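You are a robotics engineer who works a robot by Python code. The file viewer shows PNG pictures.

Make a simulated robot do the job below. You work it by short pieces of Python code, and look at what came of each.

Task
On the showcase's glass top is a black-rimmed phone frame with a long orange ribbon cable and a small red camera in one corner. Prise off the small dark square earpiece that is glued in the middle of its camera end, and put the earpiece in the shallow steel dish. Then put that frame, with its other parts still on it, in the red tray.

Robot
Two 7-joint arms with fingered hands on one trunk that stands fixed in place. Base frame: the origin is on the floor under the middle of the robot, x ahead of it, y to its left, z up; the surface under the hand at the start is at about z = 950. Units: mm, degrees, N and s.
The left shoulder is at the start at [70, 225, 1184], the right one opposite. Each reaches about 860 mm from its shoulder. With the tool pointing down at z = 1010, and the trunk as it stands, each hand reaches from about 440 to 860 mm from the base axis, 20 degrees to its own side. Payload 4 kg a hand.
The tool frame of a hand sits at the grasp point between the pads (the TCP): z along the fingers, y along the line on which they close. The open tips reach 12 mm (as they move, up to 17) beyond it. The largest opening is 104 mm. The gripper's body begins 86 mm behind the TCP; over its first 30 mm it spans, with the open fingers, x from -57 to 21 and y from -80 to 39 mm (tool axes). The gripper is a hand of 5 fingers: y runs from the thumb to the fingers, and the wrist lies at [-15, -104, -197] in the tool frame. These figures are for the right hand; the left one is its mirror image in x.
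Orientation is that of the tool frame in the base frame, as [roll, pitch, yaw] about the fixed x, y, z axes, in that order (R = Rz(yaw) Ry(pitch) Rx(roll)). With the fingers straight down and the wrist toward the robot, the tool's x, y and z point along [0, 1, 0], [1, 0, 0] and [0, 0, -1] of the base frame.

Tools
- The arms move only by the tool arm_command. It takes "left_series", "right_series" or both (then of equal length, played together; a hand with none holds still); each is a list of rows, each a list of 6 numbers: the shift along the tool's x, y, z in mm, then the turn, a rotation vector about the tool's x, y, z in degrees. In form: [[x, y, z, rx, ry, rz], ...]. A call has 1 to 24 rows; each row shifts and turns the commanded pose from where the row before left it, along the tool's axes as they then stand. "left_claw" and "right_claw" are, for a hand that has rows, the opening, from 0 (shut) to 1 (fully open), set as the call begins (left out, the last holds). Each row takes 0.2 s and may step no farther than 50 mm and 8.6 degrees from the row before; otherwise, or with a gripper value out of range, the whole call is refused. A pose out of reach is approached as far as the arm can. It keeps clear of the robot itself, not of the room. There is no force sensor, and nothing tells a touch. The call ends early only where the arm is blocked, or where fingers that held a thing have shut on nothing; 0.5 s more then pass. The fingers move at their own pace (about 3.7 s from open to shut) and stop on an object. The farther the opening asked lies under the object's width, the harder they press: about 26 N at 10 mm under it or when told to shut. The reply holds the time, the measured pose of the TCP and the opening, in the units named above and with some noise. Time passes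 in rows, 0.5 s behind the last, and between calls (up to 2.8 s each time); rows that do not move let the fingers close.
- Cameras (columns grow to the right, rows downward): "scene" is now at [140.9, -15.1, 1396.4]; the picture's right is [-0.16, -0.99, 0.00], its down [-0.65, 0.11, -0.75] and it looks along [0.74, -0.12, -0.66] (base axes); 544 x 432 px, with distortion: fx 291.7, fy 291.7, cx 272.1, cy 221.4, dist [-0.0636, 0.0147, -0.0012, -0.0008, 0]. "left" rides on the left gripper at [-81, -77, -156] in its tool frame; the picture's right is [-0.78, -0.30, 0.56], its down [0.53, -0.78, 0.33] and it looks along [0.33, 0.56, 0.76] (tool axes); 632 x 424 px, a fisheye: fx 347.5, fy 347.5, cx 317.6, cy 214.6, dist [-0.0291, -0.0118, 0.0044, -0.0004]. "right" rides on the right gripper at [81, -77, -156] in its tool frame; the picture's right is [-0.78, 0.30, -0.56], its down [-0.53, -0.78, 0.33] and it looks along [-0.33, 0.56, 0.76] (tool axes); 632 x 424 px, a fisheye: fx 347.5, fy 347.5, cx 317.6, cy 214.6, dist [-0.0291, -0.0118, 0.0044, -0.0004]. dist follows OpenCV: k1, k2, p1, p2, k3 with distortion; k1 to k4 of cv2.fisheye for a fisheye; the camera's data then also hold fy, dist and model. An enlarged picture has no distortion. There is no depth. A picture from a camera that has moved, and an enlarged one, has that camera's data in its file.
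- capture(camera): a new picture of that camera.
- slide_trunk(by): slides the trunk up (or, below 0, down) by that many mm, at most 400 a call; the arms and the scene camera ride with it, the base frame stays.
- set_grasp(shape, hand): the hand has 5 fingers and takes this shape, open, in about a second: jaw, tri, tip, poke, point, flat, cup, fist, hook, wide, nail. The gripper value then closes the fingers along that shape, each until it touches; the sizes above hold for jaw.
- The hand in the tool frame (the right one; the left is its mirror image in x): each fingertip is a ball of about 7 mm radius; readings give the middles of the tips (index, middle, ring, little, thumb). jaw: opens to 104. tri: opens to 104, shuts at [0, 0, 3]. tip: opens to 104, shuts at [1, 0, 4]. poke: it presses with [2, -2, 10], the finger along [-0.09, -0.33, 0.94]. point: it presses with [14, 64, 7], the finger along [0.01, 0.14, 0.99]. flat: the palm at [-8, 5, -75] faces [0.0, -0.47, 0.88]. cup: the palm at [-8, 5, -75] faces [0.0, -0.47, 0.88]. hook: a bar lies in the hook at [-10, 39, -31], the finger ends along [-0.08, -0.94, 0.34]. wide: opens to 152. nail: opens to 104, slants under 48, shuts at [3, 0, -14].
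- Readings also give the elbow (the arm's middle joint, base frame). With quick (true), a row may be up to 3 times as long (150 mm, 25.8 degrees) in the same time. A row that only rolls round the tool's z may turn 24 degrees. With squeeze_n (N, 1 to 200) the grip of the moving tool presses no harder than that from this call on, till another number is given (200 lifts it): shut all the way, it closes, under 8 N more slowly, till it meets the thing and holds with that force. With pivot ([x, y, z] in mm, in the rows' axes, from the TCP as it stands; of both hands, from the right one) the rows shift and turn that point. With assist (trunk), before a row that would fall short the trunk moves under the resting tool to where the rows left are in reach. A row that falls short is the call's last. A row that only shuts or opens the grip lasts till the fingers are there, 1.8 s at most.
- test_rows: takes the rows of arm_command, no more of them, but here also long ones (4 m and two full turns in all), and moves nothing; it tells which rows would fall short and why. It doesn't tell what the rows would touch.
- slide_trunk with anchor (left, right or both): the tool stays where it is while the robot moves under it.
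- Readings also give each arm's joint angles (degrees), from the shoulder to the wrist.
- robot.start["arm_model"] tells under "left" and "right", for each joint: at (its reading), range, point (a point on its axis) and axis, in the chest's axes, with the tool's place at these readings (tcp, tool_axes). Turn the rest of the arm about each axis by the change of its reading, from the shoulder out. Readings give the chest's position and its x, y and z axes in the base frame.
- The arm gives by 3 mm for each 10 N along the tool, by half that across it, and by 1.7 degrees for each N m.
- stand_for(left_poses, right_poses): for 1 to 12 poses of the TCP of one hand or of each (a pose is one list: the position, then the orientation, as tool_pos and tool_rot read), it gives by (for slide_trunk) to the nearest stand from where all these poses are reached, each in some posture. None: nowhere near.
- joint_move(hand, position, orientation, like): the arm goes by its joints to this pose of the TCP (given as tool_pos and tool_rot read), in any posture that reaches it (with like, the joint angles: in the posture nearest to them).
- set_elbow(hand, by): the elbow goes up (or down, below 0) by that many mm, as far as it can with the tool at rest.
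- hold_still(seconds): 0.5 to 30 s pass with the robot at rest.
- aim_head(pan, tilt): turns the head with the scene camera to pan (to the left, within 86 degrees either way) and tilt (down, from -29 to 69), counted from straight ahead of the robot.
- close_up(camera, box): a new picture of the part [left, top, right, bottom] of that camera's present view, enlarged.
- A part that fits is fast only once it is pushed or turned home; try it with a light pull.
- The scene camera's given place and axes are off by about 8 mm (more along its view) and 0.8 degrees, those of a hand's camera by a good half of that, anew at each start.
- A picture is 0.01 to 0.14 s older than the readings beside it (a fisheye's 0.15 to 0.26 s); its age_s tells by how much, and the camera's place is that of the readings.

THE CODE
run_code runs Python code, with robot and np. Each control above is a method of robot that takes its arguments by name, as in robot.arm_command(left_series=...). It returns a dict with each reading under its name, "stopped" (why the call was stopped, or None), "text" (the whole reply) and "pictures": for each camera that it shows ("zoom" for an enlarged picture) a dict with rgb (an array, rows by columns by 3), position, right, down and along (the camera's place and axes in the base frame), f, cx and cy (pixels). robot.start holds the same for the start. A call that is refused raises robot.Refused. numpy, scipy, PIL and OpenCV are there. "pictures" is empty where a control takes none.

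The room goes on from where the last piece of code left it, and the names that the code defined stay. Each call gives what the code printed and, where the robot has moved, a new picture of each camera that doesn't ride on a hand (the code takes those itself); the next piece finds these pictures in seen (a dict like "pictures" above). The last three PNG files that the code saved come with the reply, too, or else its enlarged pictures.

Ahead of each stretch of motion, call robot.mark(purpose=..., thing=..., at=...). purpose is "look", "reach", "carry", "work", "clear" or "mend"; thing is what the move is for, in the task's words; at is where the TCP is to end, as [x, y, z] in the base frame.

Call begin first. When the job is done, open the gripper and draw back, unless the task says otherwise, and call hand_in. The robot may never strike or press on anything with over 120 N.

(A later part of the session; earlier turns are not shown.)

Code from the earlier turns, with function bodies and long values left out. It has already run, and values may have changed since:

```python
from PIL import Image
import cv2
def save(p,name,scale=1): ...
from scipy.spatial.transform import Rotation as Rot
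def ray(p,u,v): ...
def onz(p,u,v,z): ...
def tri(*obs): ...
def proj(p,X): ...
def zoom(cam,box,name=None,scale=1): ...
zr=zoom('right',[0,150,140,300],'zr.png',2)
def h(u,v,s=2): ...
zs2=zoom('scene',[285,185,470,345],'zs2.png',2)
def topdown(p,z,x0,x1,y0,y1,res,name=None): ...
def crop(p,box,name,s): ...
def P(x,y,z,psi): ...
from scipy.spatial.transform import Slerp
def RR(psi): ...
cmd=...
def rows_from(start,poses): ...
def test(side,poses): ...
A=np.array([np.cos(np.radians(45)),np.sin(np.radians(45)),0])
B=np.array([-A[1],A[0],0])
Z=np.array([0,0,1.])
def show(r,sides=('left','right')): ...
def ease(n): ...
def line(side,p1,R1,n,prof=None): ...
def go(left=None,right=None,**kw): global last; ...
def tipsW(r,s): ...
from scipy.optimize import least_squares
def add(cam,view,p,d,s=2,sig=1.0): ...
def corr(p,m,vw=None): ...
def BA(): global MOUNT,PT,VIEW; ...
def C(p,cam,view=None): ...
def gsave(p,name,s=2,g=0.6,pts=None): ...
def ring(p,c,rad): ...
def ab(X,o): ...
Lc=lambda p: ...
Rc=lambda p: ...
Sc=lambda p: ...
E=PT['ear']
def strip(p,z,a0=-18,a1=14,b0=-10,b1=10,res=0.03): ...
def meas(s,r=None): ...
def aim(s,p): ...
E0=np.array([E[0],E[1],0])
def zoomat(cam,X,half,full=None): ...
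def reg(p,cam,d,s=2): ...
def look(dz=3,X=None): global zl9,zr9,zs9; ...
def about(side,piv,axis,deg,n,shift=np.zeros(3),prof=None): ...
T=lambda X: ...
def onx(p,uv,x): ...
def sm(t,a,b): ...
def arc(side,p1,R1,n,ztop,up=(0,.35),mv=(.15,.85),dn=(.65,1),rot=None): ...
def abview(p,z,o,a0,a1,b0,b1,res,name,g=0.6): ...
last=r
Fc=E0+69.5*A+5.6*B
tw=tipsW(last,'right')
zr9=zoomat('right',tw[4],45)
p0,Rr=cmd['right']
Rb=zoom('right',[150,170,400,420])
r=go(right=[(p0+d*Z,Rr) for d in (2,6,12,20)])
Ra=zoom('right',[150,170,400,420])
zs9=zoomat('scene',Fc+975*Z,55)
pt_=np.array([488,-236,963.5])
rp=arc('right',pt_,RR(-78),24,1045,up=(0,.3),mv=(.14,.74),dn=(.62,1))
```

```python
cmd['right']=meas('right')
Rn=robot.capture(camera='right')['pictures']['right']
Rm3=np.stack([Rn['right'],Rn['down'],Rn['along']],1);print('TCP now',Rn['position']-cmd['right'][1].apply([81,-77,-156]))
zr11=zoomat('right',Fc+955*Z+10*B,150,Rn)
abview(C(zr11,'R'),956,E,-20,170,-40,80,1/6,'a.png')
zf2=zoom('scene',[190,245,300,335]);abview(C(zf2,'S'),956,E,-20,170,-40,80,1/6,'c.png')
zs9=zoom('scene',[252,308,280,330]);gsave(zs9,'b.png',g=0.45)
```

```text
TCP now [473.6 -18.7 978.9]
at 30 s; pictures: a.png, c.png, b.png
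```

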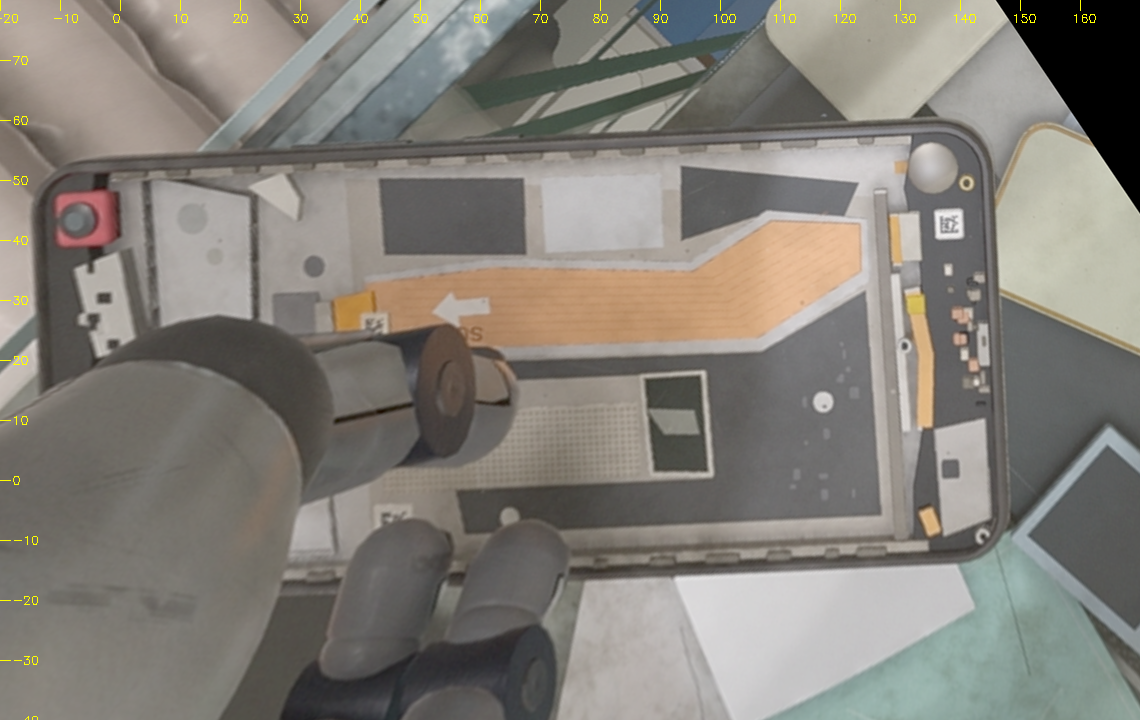

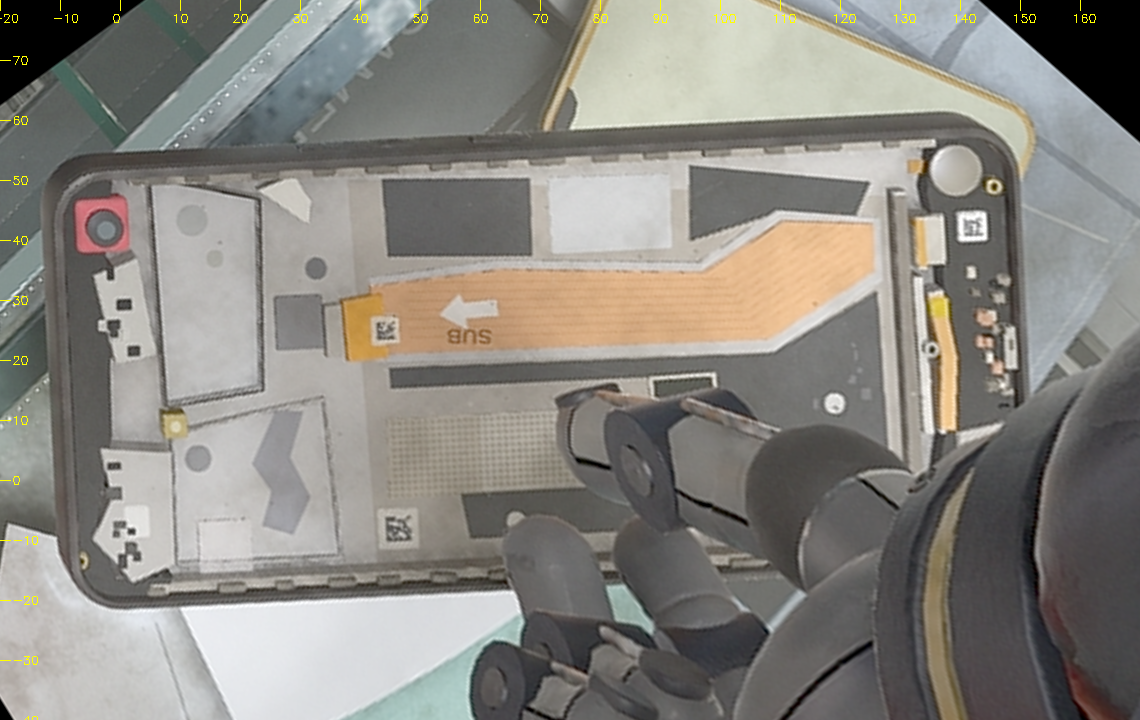

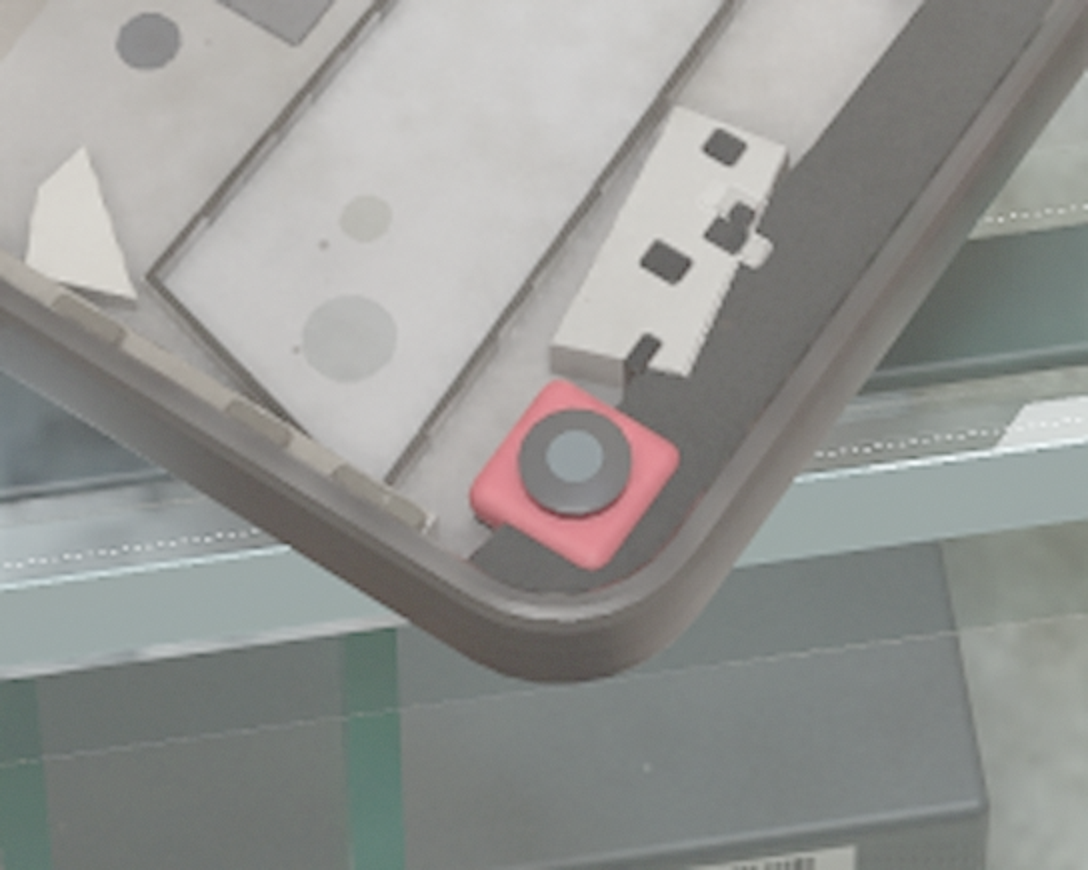

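```python
Fc=E0+68.5*A+19.8*B
psi=-45+2.9
Rg=RR(psi)*Rot.from_euler('x',-0.8,degrees=True)
print('thumb/finger z',Rg.apply([0,-44,0]),Rg.apply([0,44,0]))
robot.mark(purpose='mend',thing='phone frame',at=(Fc+960*Z).round(1).tolist())
p0,R0_=cmd['right'];sl=Slerp([0,1],Rot.concatenate([R0_,Rg]))
path=[]
for t in np.arange(1,10)/9:
    k=sm(t,0,.9);p=p0+(Fc-p0)*k;p[2]=p0[2]+(973-p0[2])*sm(t,.3,1);path.append((p,sl(float(k))))
r=go(right=path,right_claw=0.8);show(r,['right'])
A2=Rot.from_euler('z',2.9,degrees=True).apply(A);B2=np.array([-A2[1],A2[0],0])
def ab2(X): d=X-Fc;return np.array([d@A2,d@B2,d[2]])
print([ab2(t) for t in tipsW(last,'right')[[0,1,4]]])
zr11=zoomat('right',Fc+955*Z,150)
abview(C(zr11,'R'),956,E,-20,170,-50,90,1/6,'a.png')
```

```text
thumb/finger z [-32.6  29.5  -0.6] [ 32.6 -29.5   0.6]
t 31.9 stopped None
right [465.0, -11.1, 973.6] [179.0, -0.1, 47.8] w 85.0 cmd [465.4 -10.1 973. ]
   tips [[8.8, 48.4, 3.9], [-9.0, 47.7, 4.6], [-25.6, -7.0, -55.8], [-35.6, -8.3, -63.1], [0.7, -50.4, 3.6]]
   q [104.3, 7.1, -106.2, 107.7, -104.7, 101.7, -39.4] elbow [390.2, -244.2, 1260.3]
chest [-0.1, -1.4, 1183.9]
[array([  7.7, -48.8, 970.6]), array([-10.1, -48.1, 969.8]), array([ -0.2,  50. , 969.1])]
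at 32 s; pictures: scene, a.png
```

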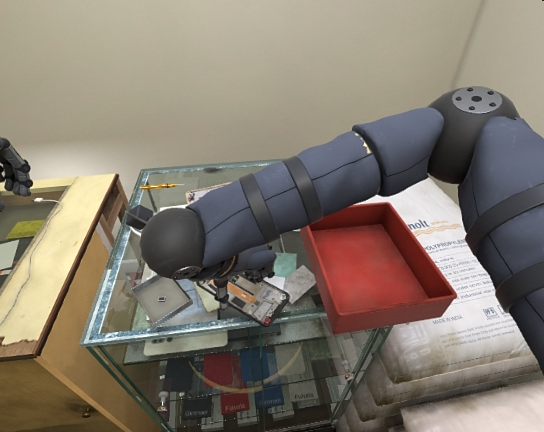

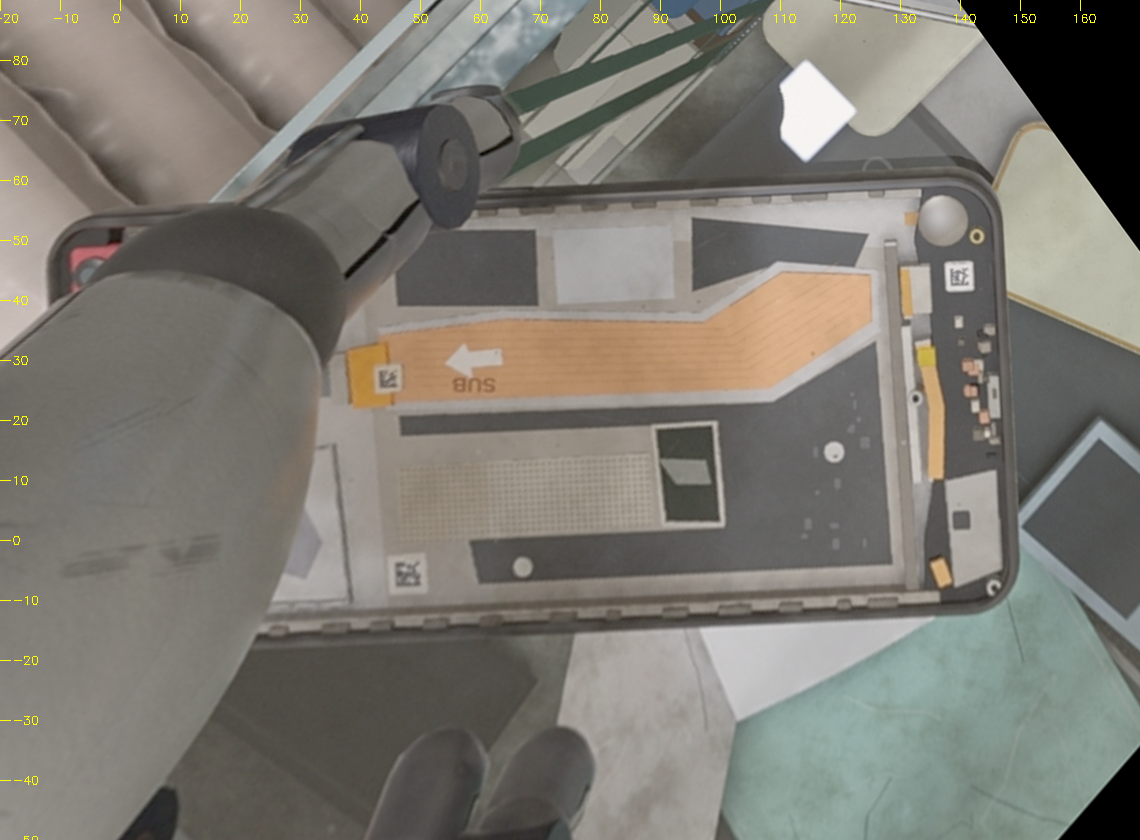

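```python
Rg=RR(psi)*Rot.from_euler('x',-0.3,degrees=True)
robot.mark(purpose='mend',thing='phone frame',at=(Fc+960*Z).round(1).tolist())
r=go(right=line('right',cmd['right'][0]+1.0*B+0.8*A-16*Z,Rg,5));show(r,['right'])
print([ab2(t) for t in tipsW(last,'right')[[0,1,4]]])
def look2():
    global za_,zb_,zc_,zd_
    tw=tipsW(last,'right')
    za_=zoomat('right',(tw[0]+tw[1])/2,45);gsave(za_,'a.png')
    zc_=zoomat('scene',tw[4],16);gsave(zc_,'c.png')
    Ln=robot.capture(camera='left')['pictures']['left'];print(proj(C(Ln,'L'),tw[4]))
    zb_=zoomat('right',tw[4],45);gsave(zb_,'b.png')
look2()
```

```text
t 33.4 stopped None
right [466.1, -9.5, 960.9] [179.4, 0.0, 47.8] w 82.5 cmd [465.2  -8.8 957. ]
   tips [[8.8, 48.4, 3.9], [-9.0, 49.3, 4.2], [-25.6, -7.0, -55.8], [-35.6, -8.3, -63.1], [-0.1, -49.5, 2.7]]
   q [102.9, 6.7, -107.2, 107.1, -105.7, 100.9, -39.0] elbow [394.2, -243.4, 1250.5]
chest [-1.6, 0.1, 1184.0]
[array([  9.7, -48.6, 957.5]), array([ -8.1, -49.4, 957.2]), array([  0.9,  49.4, 957.7])]
[[665.9 118.1]]
at 33 s; pictures: scene, a.png, c.png, b.png
```

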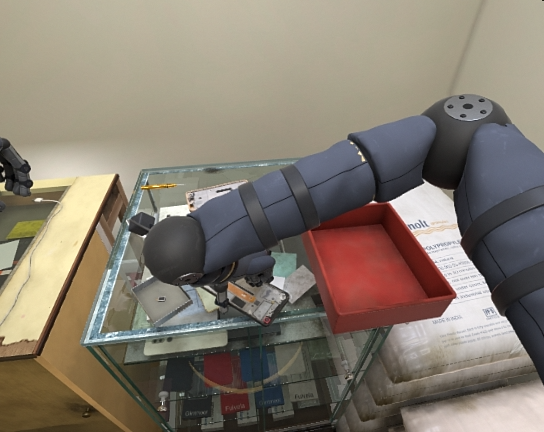

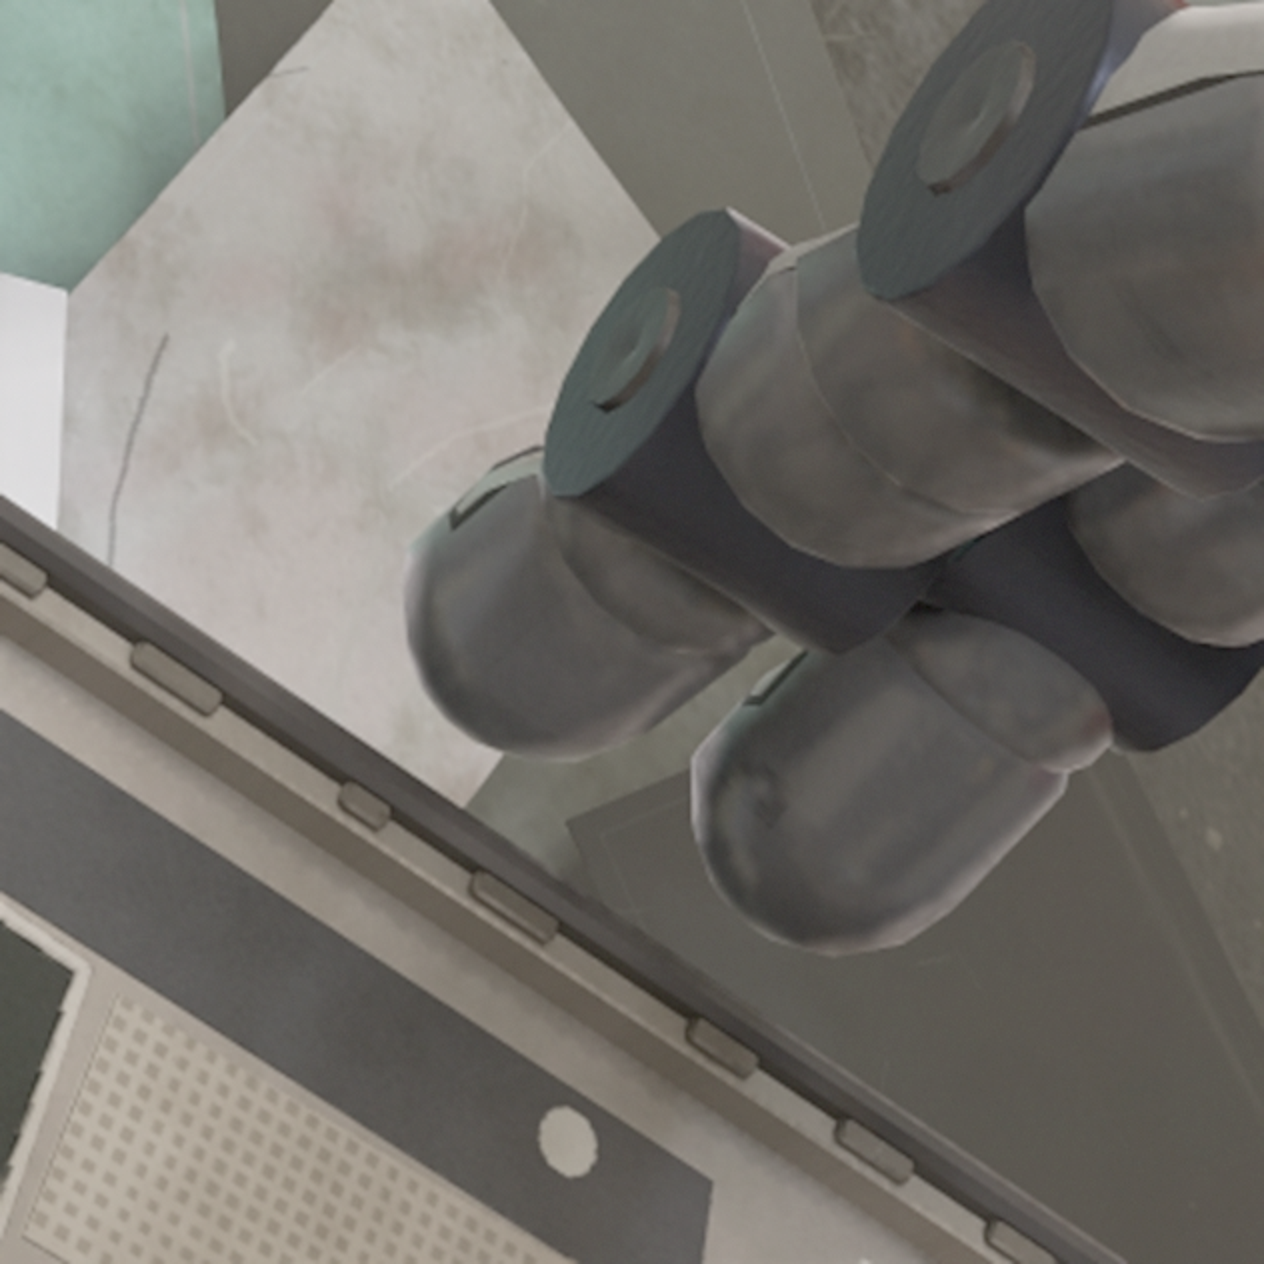

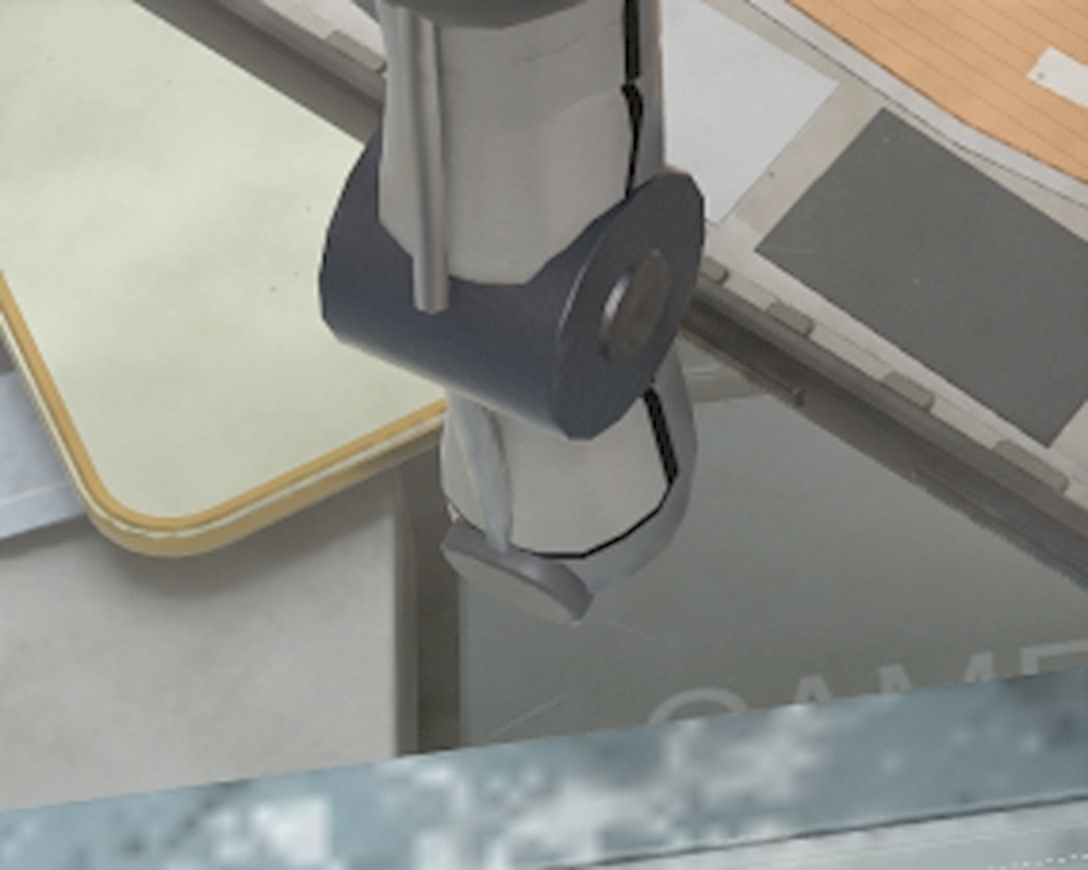

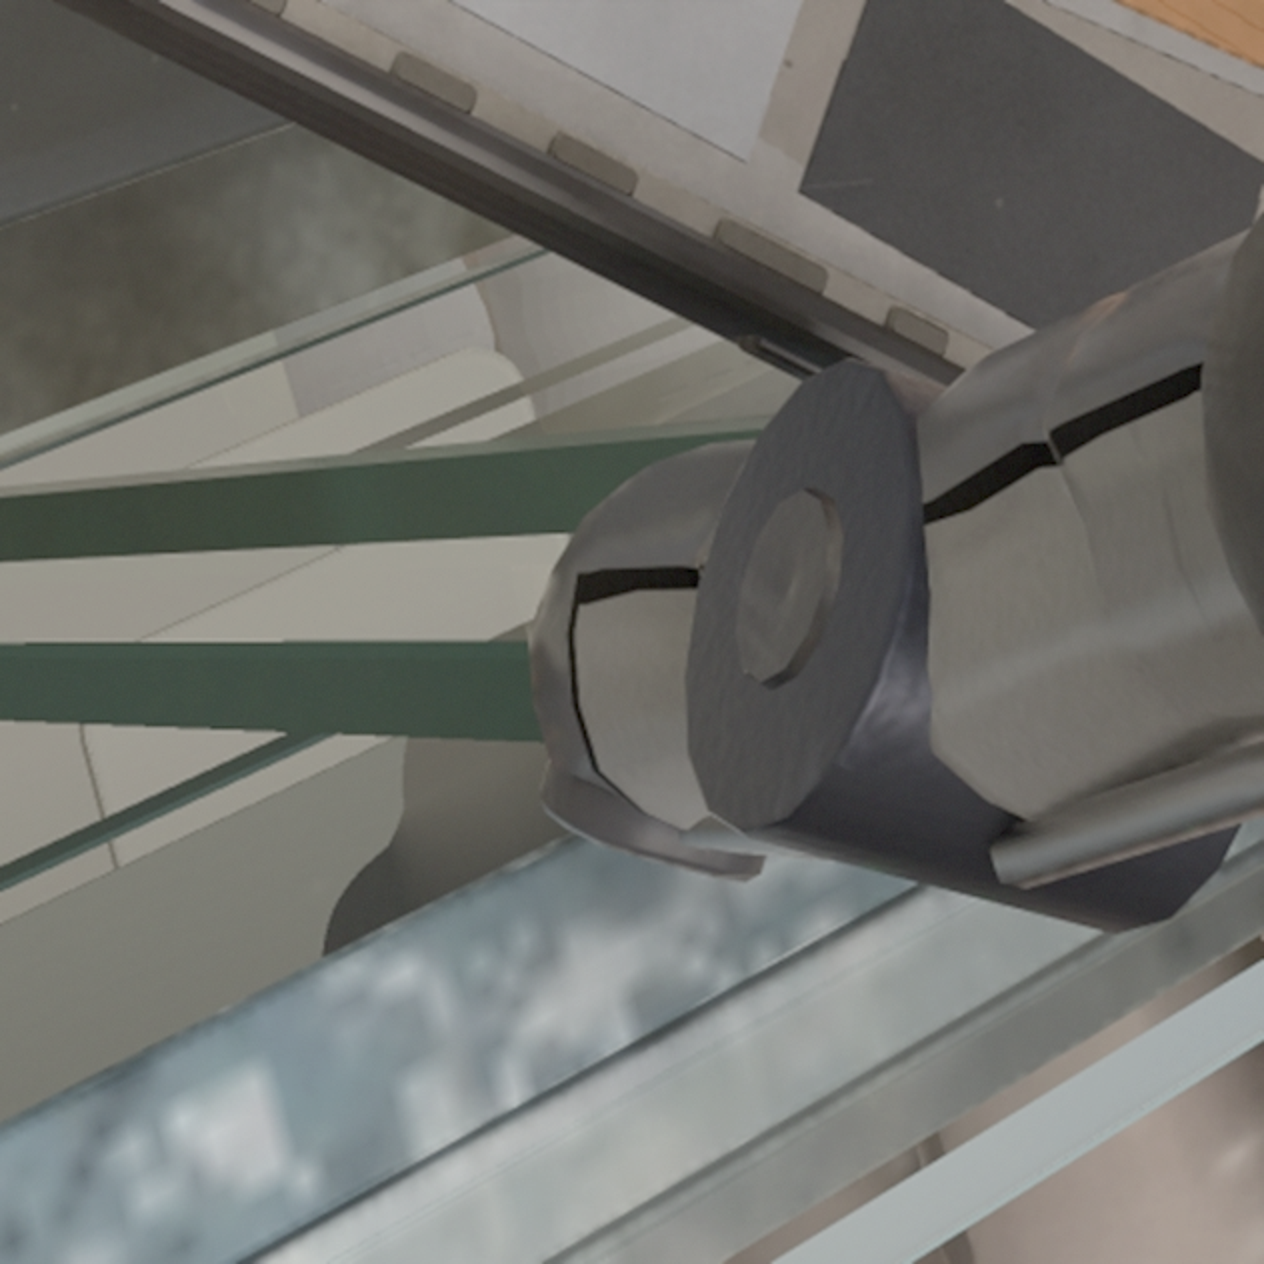

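```python
p0,Rr=cmd['right']
r=go(right=[(p0,Rr)]*3,right_claw=0,squeeze_n=4);show(r,['right'])
print([ab2(t) for t in tipsW(last,'right')[[0,1,4]]]);look2()
```

```text
t 35.3 stopped None
right [465.8, -9.1, 960.9] [179.5, 0.0, 47.9] w 69.3 cmd [465.2  -8.8 957. ]
   tips [[9.3, 40.0, 3.7], [-9.6, 40.6, 3.4], [-24.5, -6.9, -58.9], [-36.2, -7.6, -65.6], [0.0, -46.1, 3.0]]
   q [102.9, 6.8, -107.1, 107.1, -105.7, 100.7, -39.1] elbow [392.1, -244.7, 1251.4]
chest [-1.5, 0.1, 1183.9]
[array([ 10.3, -39.7, 957.5]), array([ -8.6, -40.3, 957.9]), array([  1. ,  46.4, 957.5])]
[[664.5 116.2]]
at 35 s; pictures: scene, a.png, c.png, b.png
```

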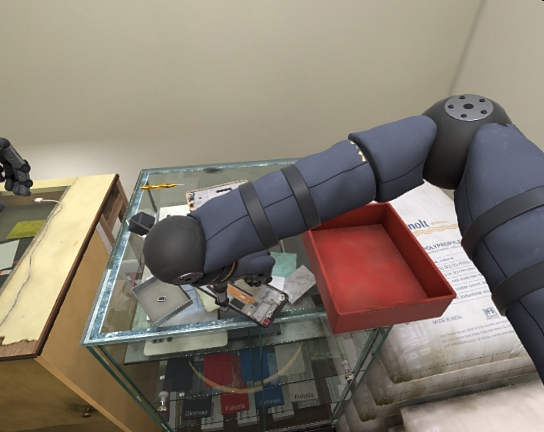

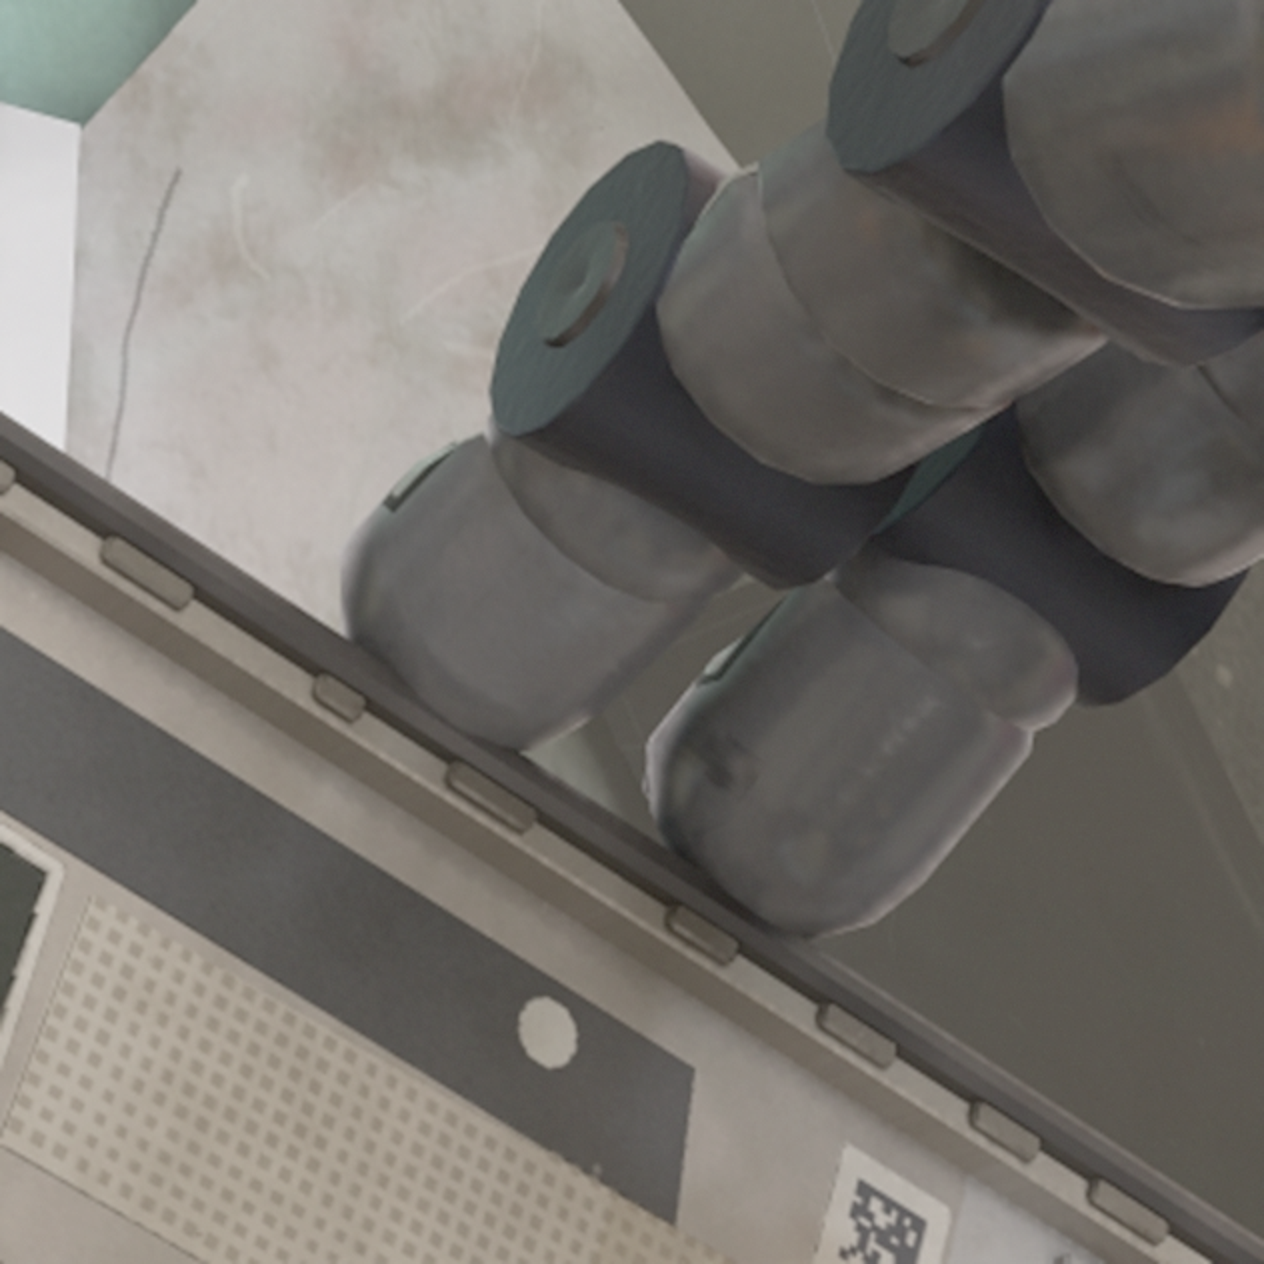

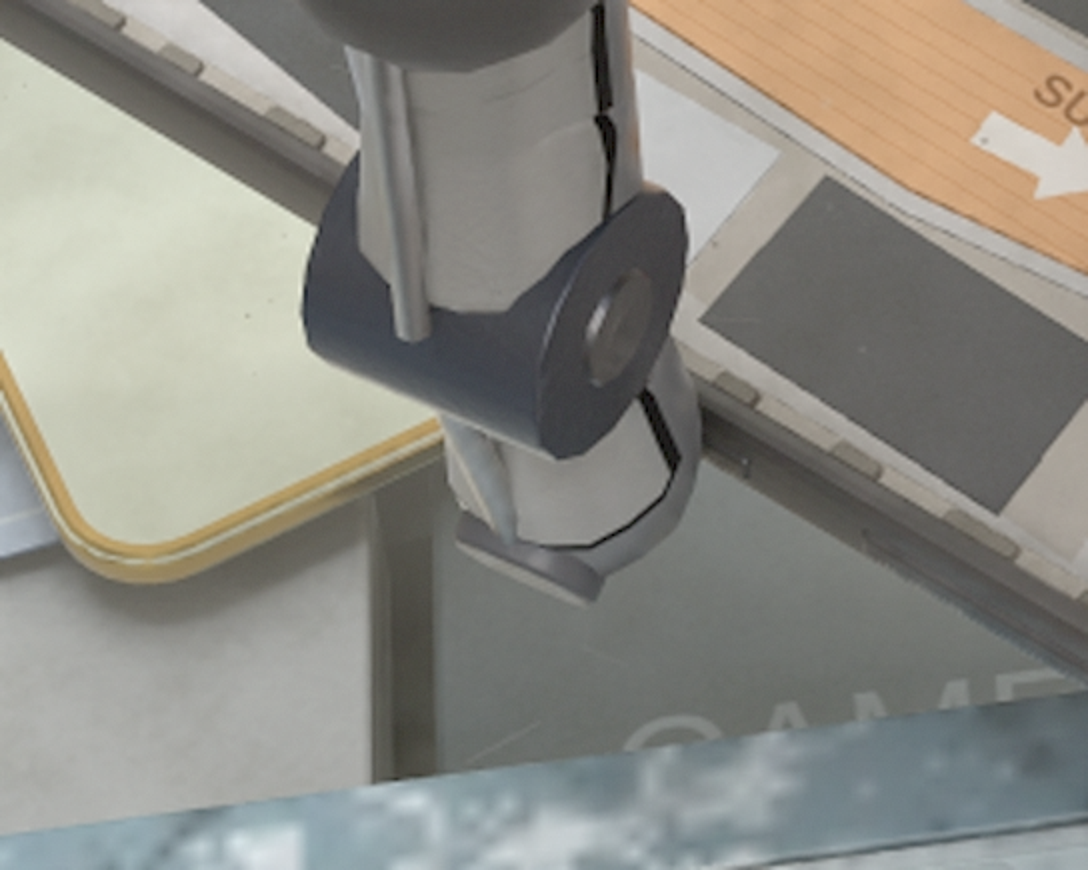

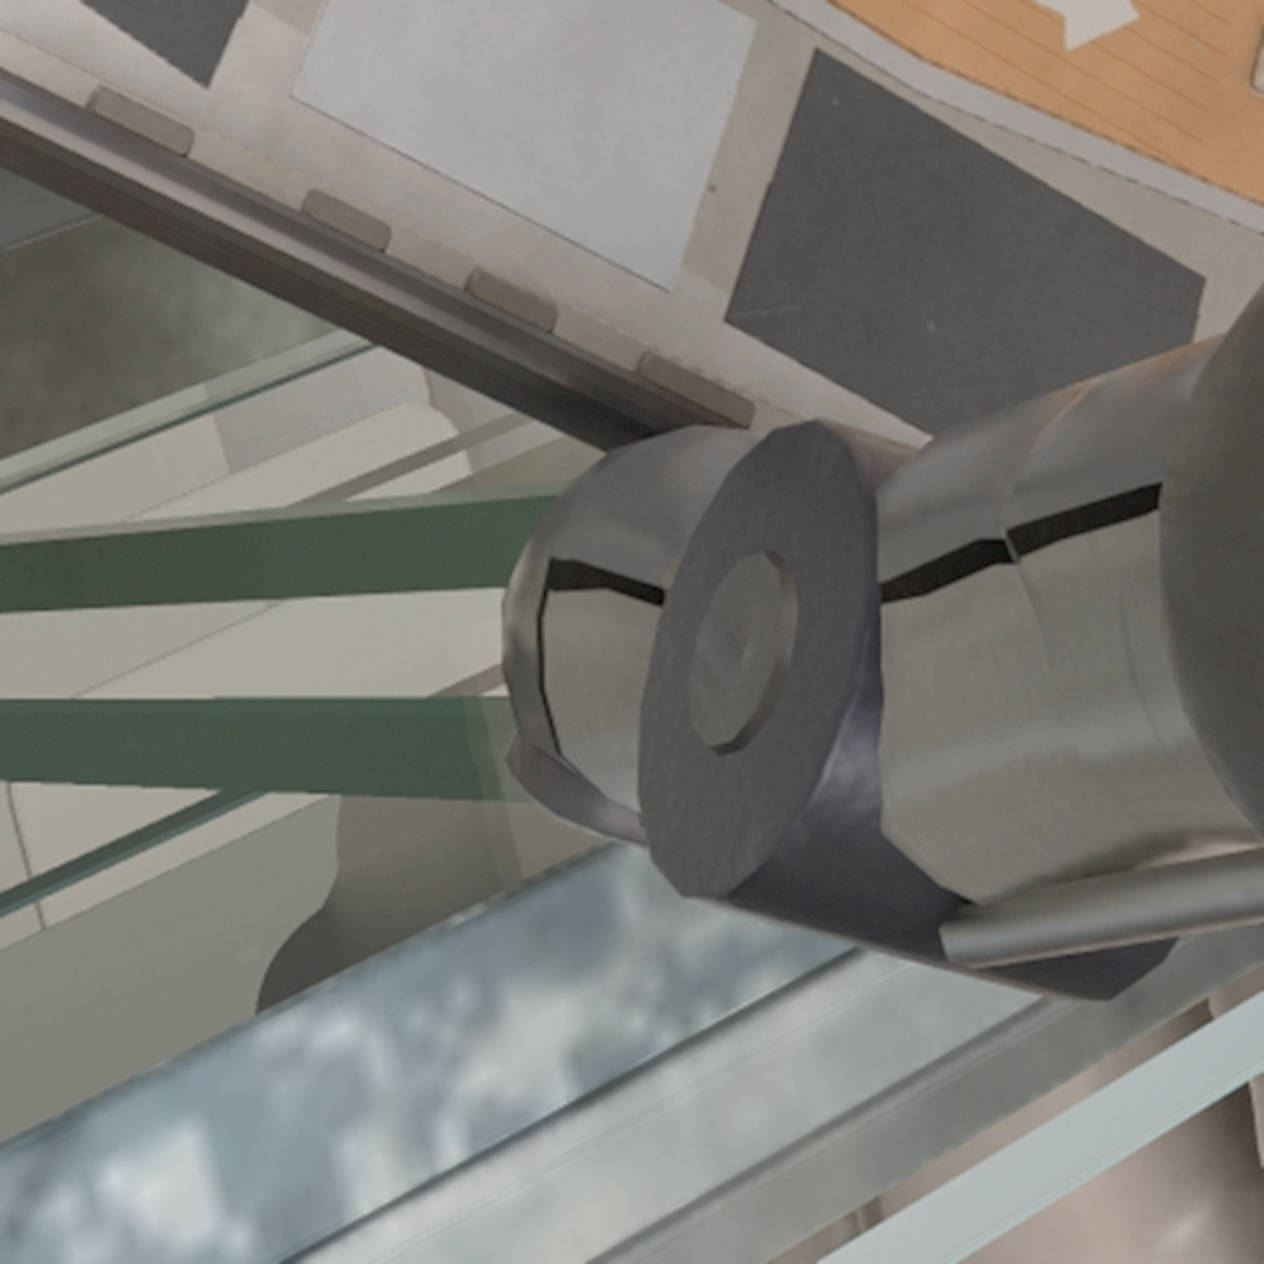

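```python
p0,Rr=cmd['right']
Rb=zoom('right',[150,170,400,420])
robot.mark(purpose='carry',thing='phone frame',at=[488,-236,965])
r=go(right=[(p0+d*Z,Rr) for d in (1,2.5,4.5,7,9.5,11)]);show(r,['right'])
Ra=zoom('right',[150,170,400,420])
Image.fromarray(np.hstack([Rb['rgb'],Ra['rgb']]).astype(np.uint8)).save('b.png')
print([ab2(t) for t in tipsW(last,'right')[[0,1,4]]])
tw=tipsW(last,'right')
za_=zoomat('right',(tw[0]+tw[1])/2,45);gsave(za_,'a.png')
zs9=zoomat('scene',Fc+965*Z,50);gsave(zs9,'c.png')
```

```text
t 36.8 stopped None
right [465.4, -10.3, 966.6] [179.5, 0.2, 47.8] w 69.3 cmd [465.2  -8.8 968. ]
   tips [[9.3, 40.0, 3.7], [-8.9, 41.5, 3.5], [-25.4, -6.0, -62.0], [-35.7, -7.4, -67.8], [0.1, -45.1, 3.3]]
   q [103.6, 6.8, -106.5, 107.1, -104.9, 101.3, -39.5] elbow [393.8, -245.0, 1256.3]
chest [-0.0, -0.0, 1183.0]
[array([  9.1, -40.2, 963.2]), array([ -9.1, -41.6, 963.5]), array([  0. ,  44.9, 962.9])]
at 37 s; pictures: scene, b.png, a.png, c.png
```

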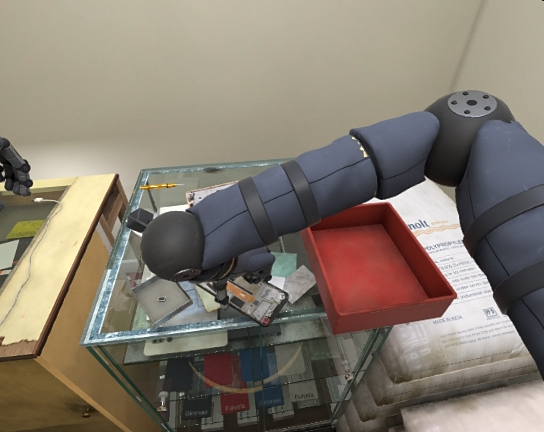

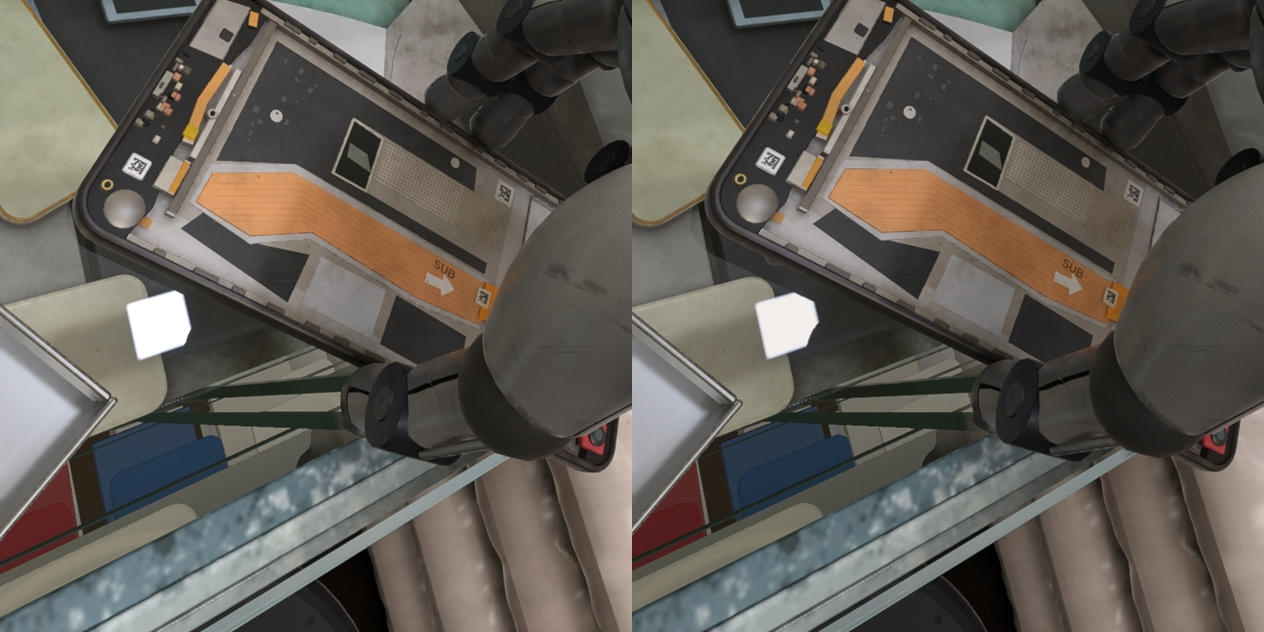

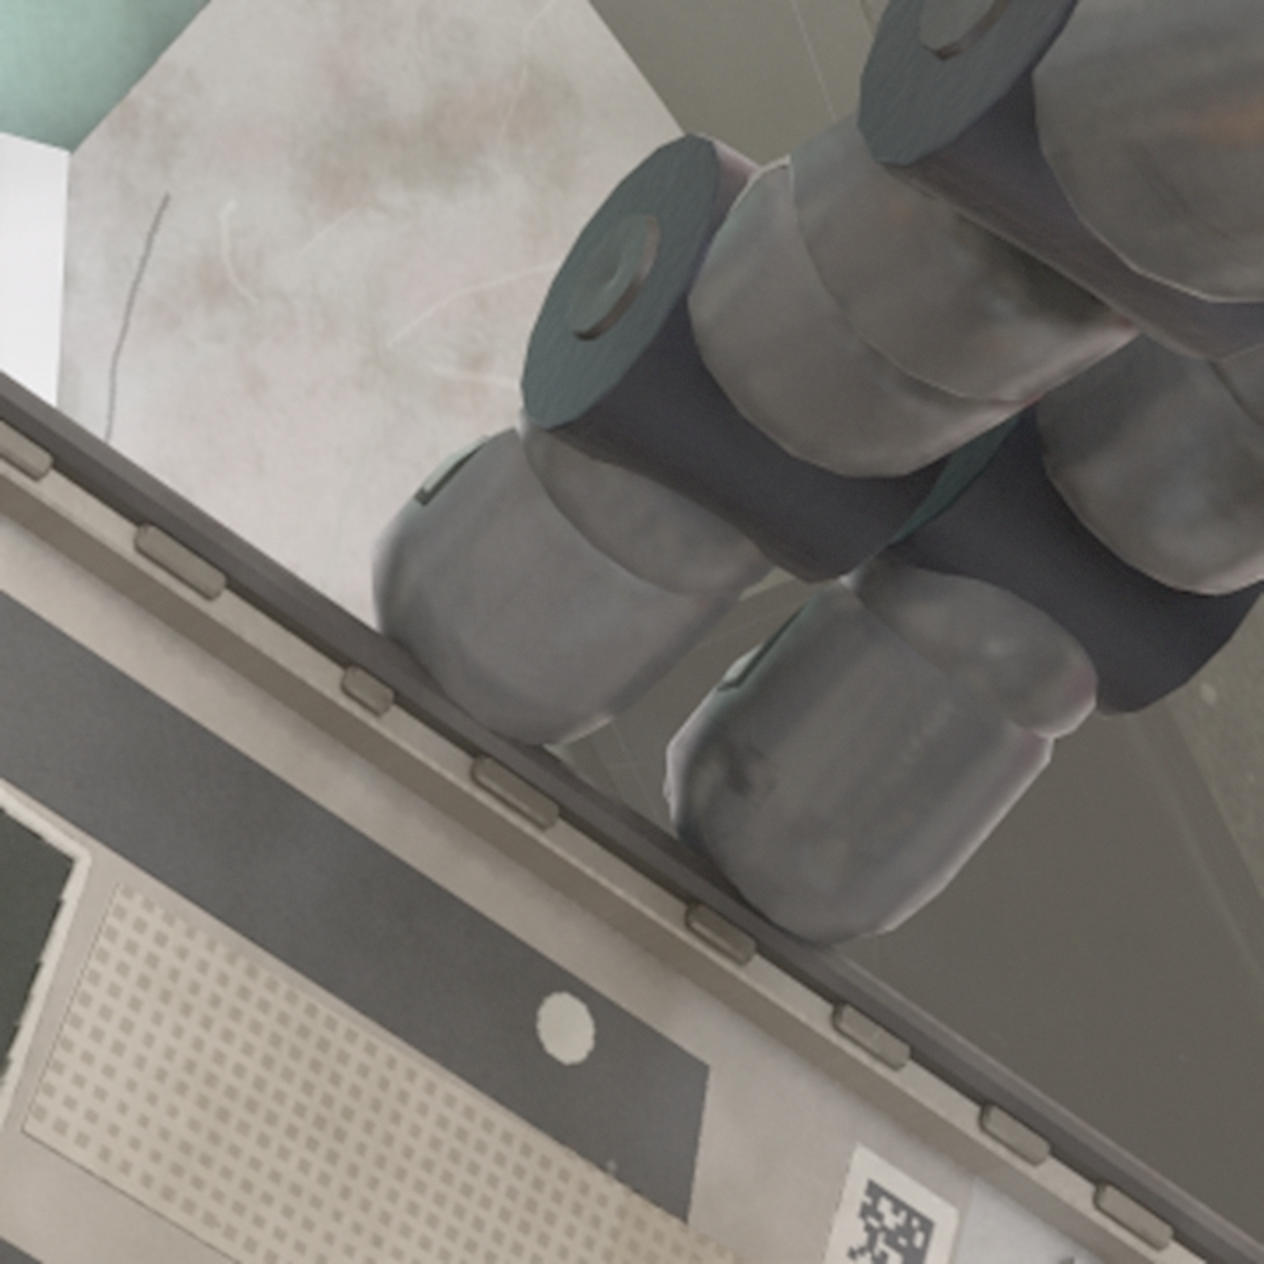

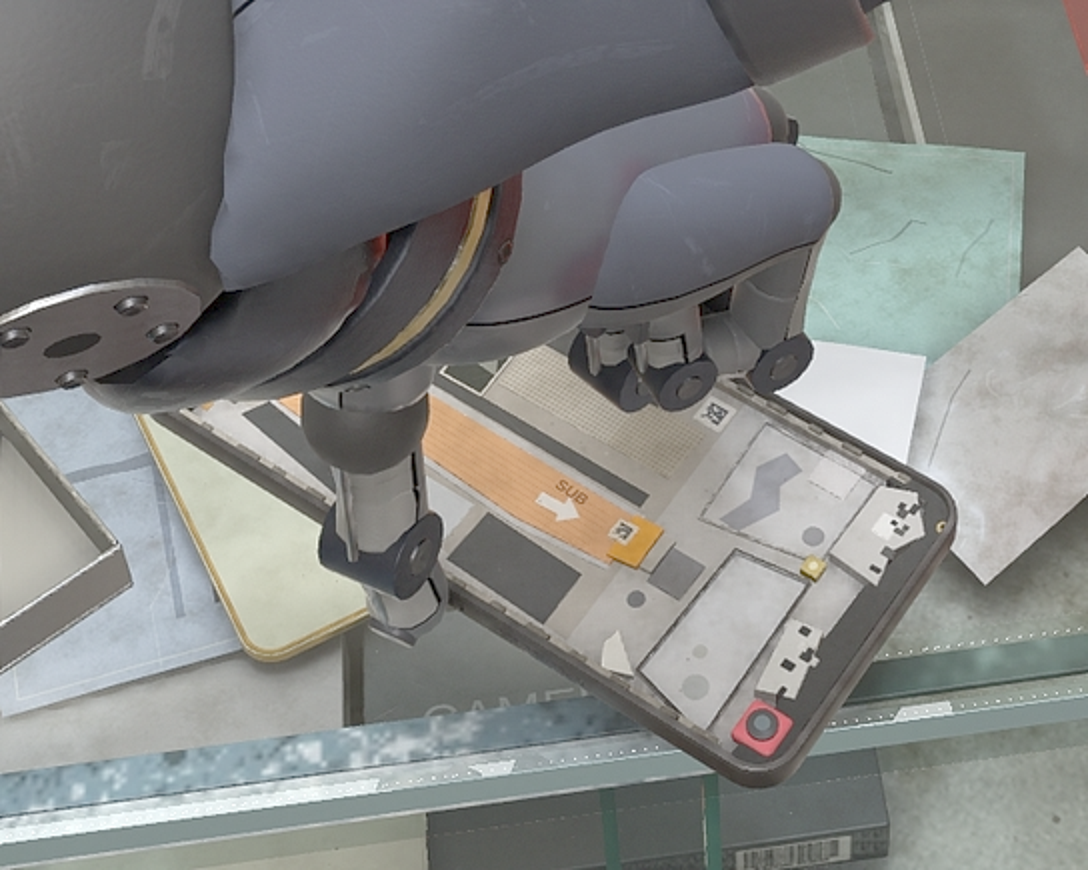

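```python
g0=cv2.cvtColor(Rb['rgb'].astype(np.uint8),cv2.COLOR_RGB2GRAY)
mask=np.zeros_like(g0);cv2.fillPoly(mask,[np.array([[275,35],[520,190],[478,275],[455,335],[400,345],[175,230]])],255)
f0=cv2.goodFeaturesToTrack(g0,80,0.03,8,mask=mask)
Pb=C(Rb,'R');W0=np.array([onz(Pb,u,v,953.7) for u,v in f0[:,0]])
def relpose(p):
    g=cv2.cvtColor(p['rgb'].astype(np.uint8),cv2.COLOR_RGB2GRAY)
    g=np.clip(g*(g0[mask>0].mean()/g[mask>0].mean()),0,255).astype(np.uint8)
    f1,s,_=cv2.calcOpticalFlowPyrLK(g0,g,f0,None,winSize=(17,17),maxLevel=3);ok=s[:,0]>0
    c=Fc+953.7*Z;Bs=np.stack([A2,B2,Z],1)
    fn=lambda x:(proj(Pb,Rot.from_rotvec(Bs@x[3:],degrees=True).apply(W0[ok]-c)+c+Bs@x[:3])-f1[ok,0]).ravel()
    so=least_squares(fn,np.zeros(6),loss='soft_l1',f_scale=.3)
    with np.printoptions(precision=2): print('shift a,b,z / turn a,b,z',so.x,'med',np.median(abs(so.fun)).round(2),ok.sum())
relpose(Ra)
Ra2=zoom('right',[150,170,400,420]);relpose(Ra2)
```

```text
shift a,b,z / turn a,b,z [ 0.36 -0.31 -0.77 -0.66 -1.8  -0.38] med 0.06 63
shift a,b,z / turn a,b,z [ 0.36 -0.31 -0.78 -0.65 -1.8  -0.38] med 0.06 63
at 37 s; pictures: 176_zoom.png
```

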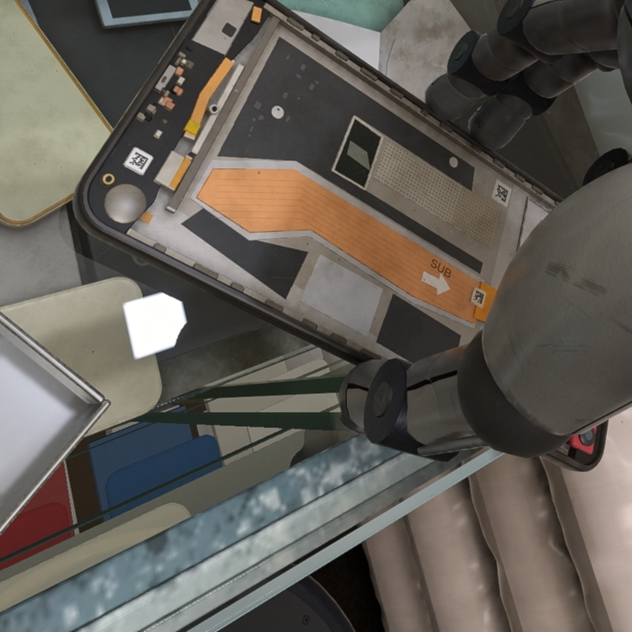

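```python
p0,Rr=cmd['right']
r=go(right=line('right',p0+11*Z,Rr,6));show(r,['right'])
Ra2=zoom('right',[150,170,400,420]);relpose(Ra2)
tw=tipsW(last,'right')
za_=zoomat('right',(tw[0]+tw[1])/2,45);gsave(za_,'a.png')
```

```text
t 38.5 stopped None
right [463.9, -10.3, 976.5] [179.5, 0.2, 47.8] w 68.5 cmd [465.2  -8.8 979. ]
   tips [[9.3, 40.0, 3.7], [-8.9, 41.5, 3.5], [-24.4, -4.6, -61.8], [-35.9, -6.3, -67.6], [-1.2, -45.4, 2.4]]
   q [104.6, 7.1, -105.5, 107.2, -103.8, 101.9, -40.2] elbow [391.9, -245.3, 1262.0]
chest [-0.0, -0.0, 1183.0]
shift a,b,z / turn a,b,z [-0.04 -0.31 -0.62 -0.29 -2.03  0.34] med 0.04 63
at 38 s; pictures: scene, a.png
```

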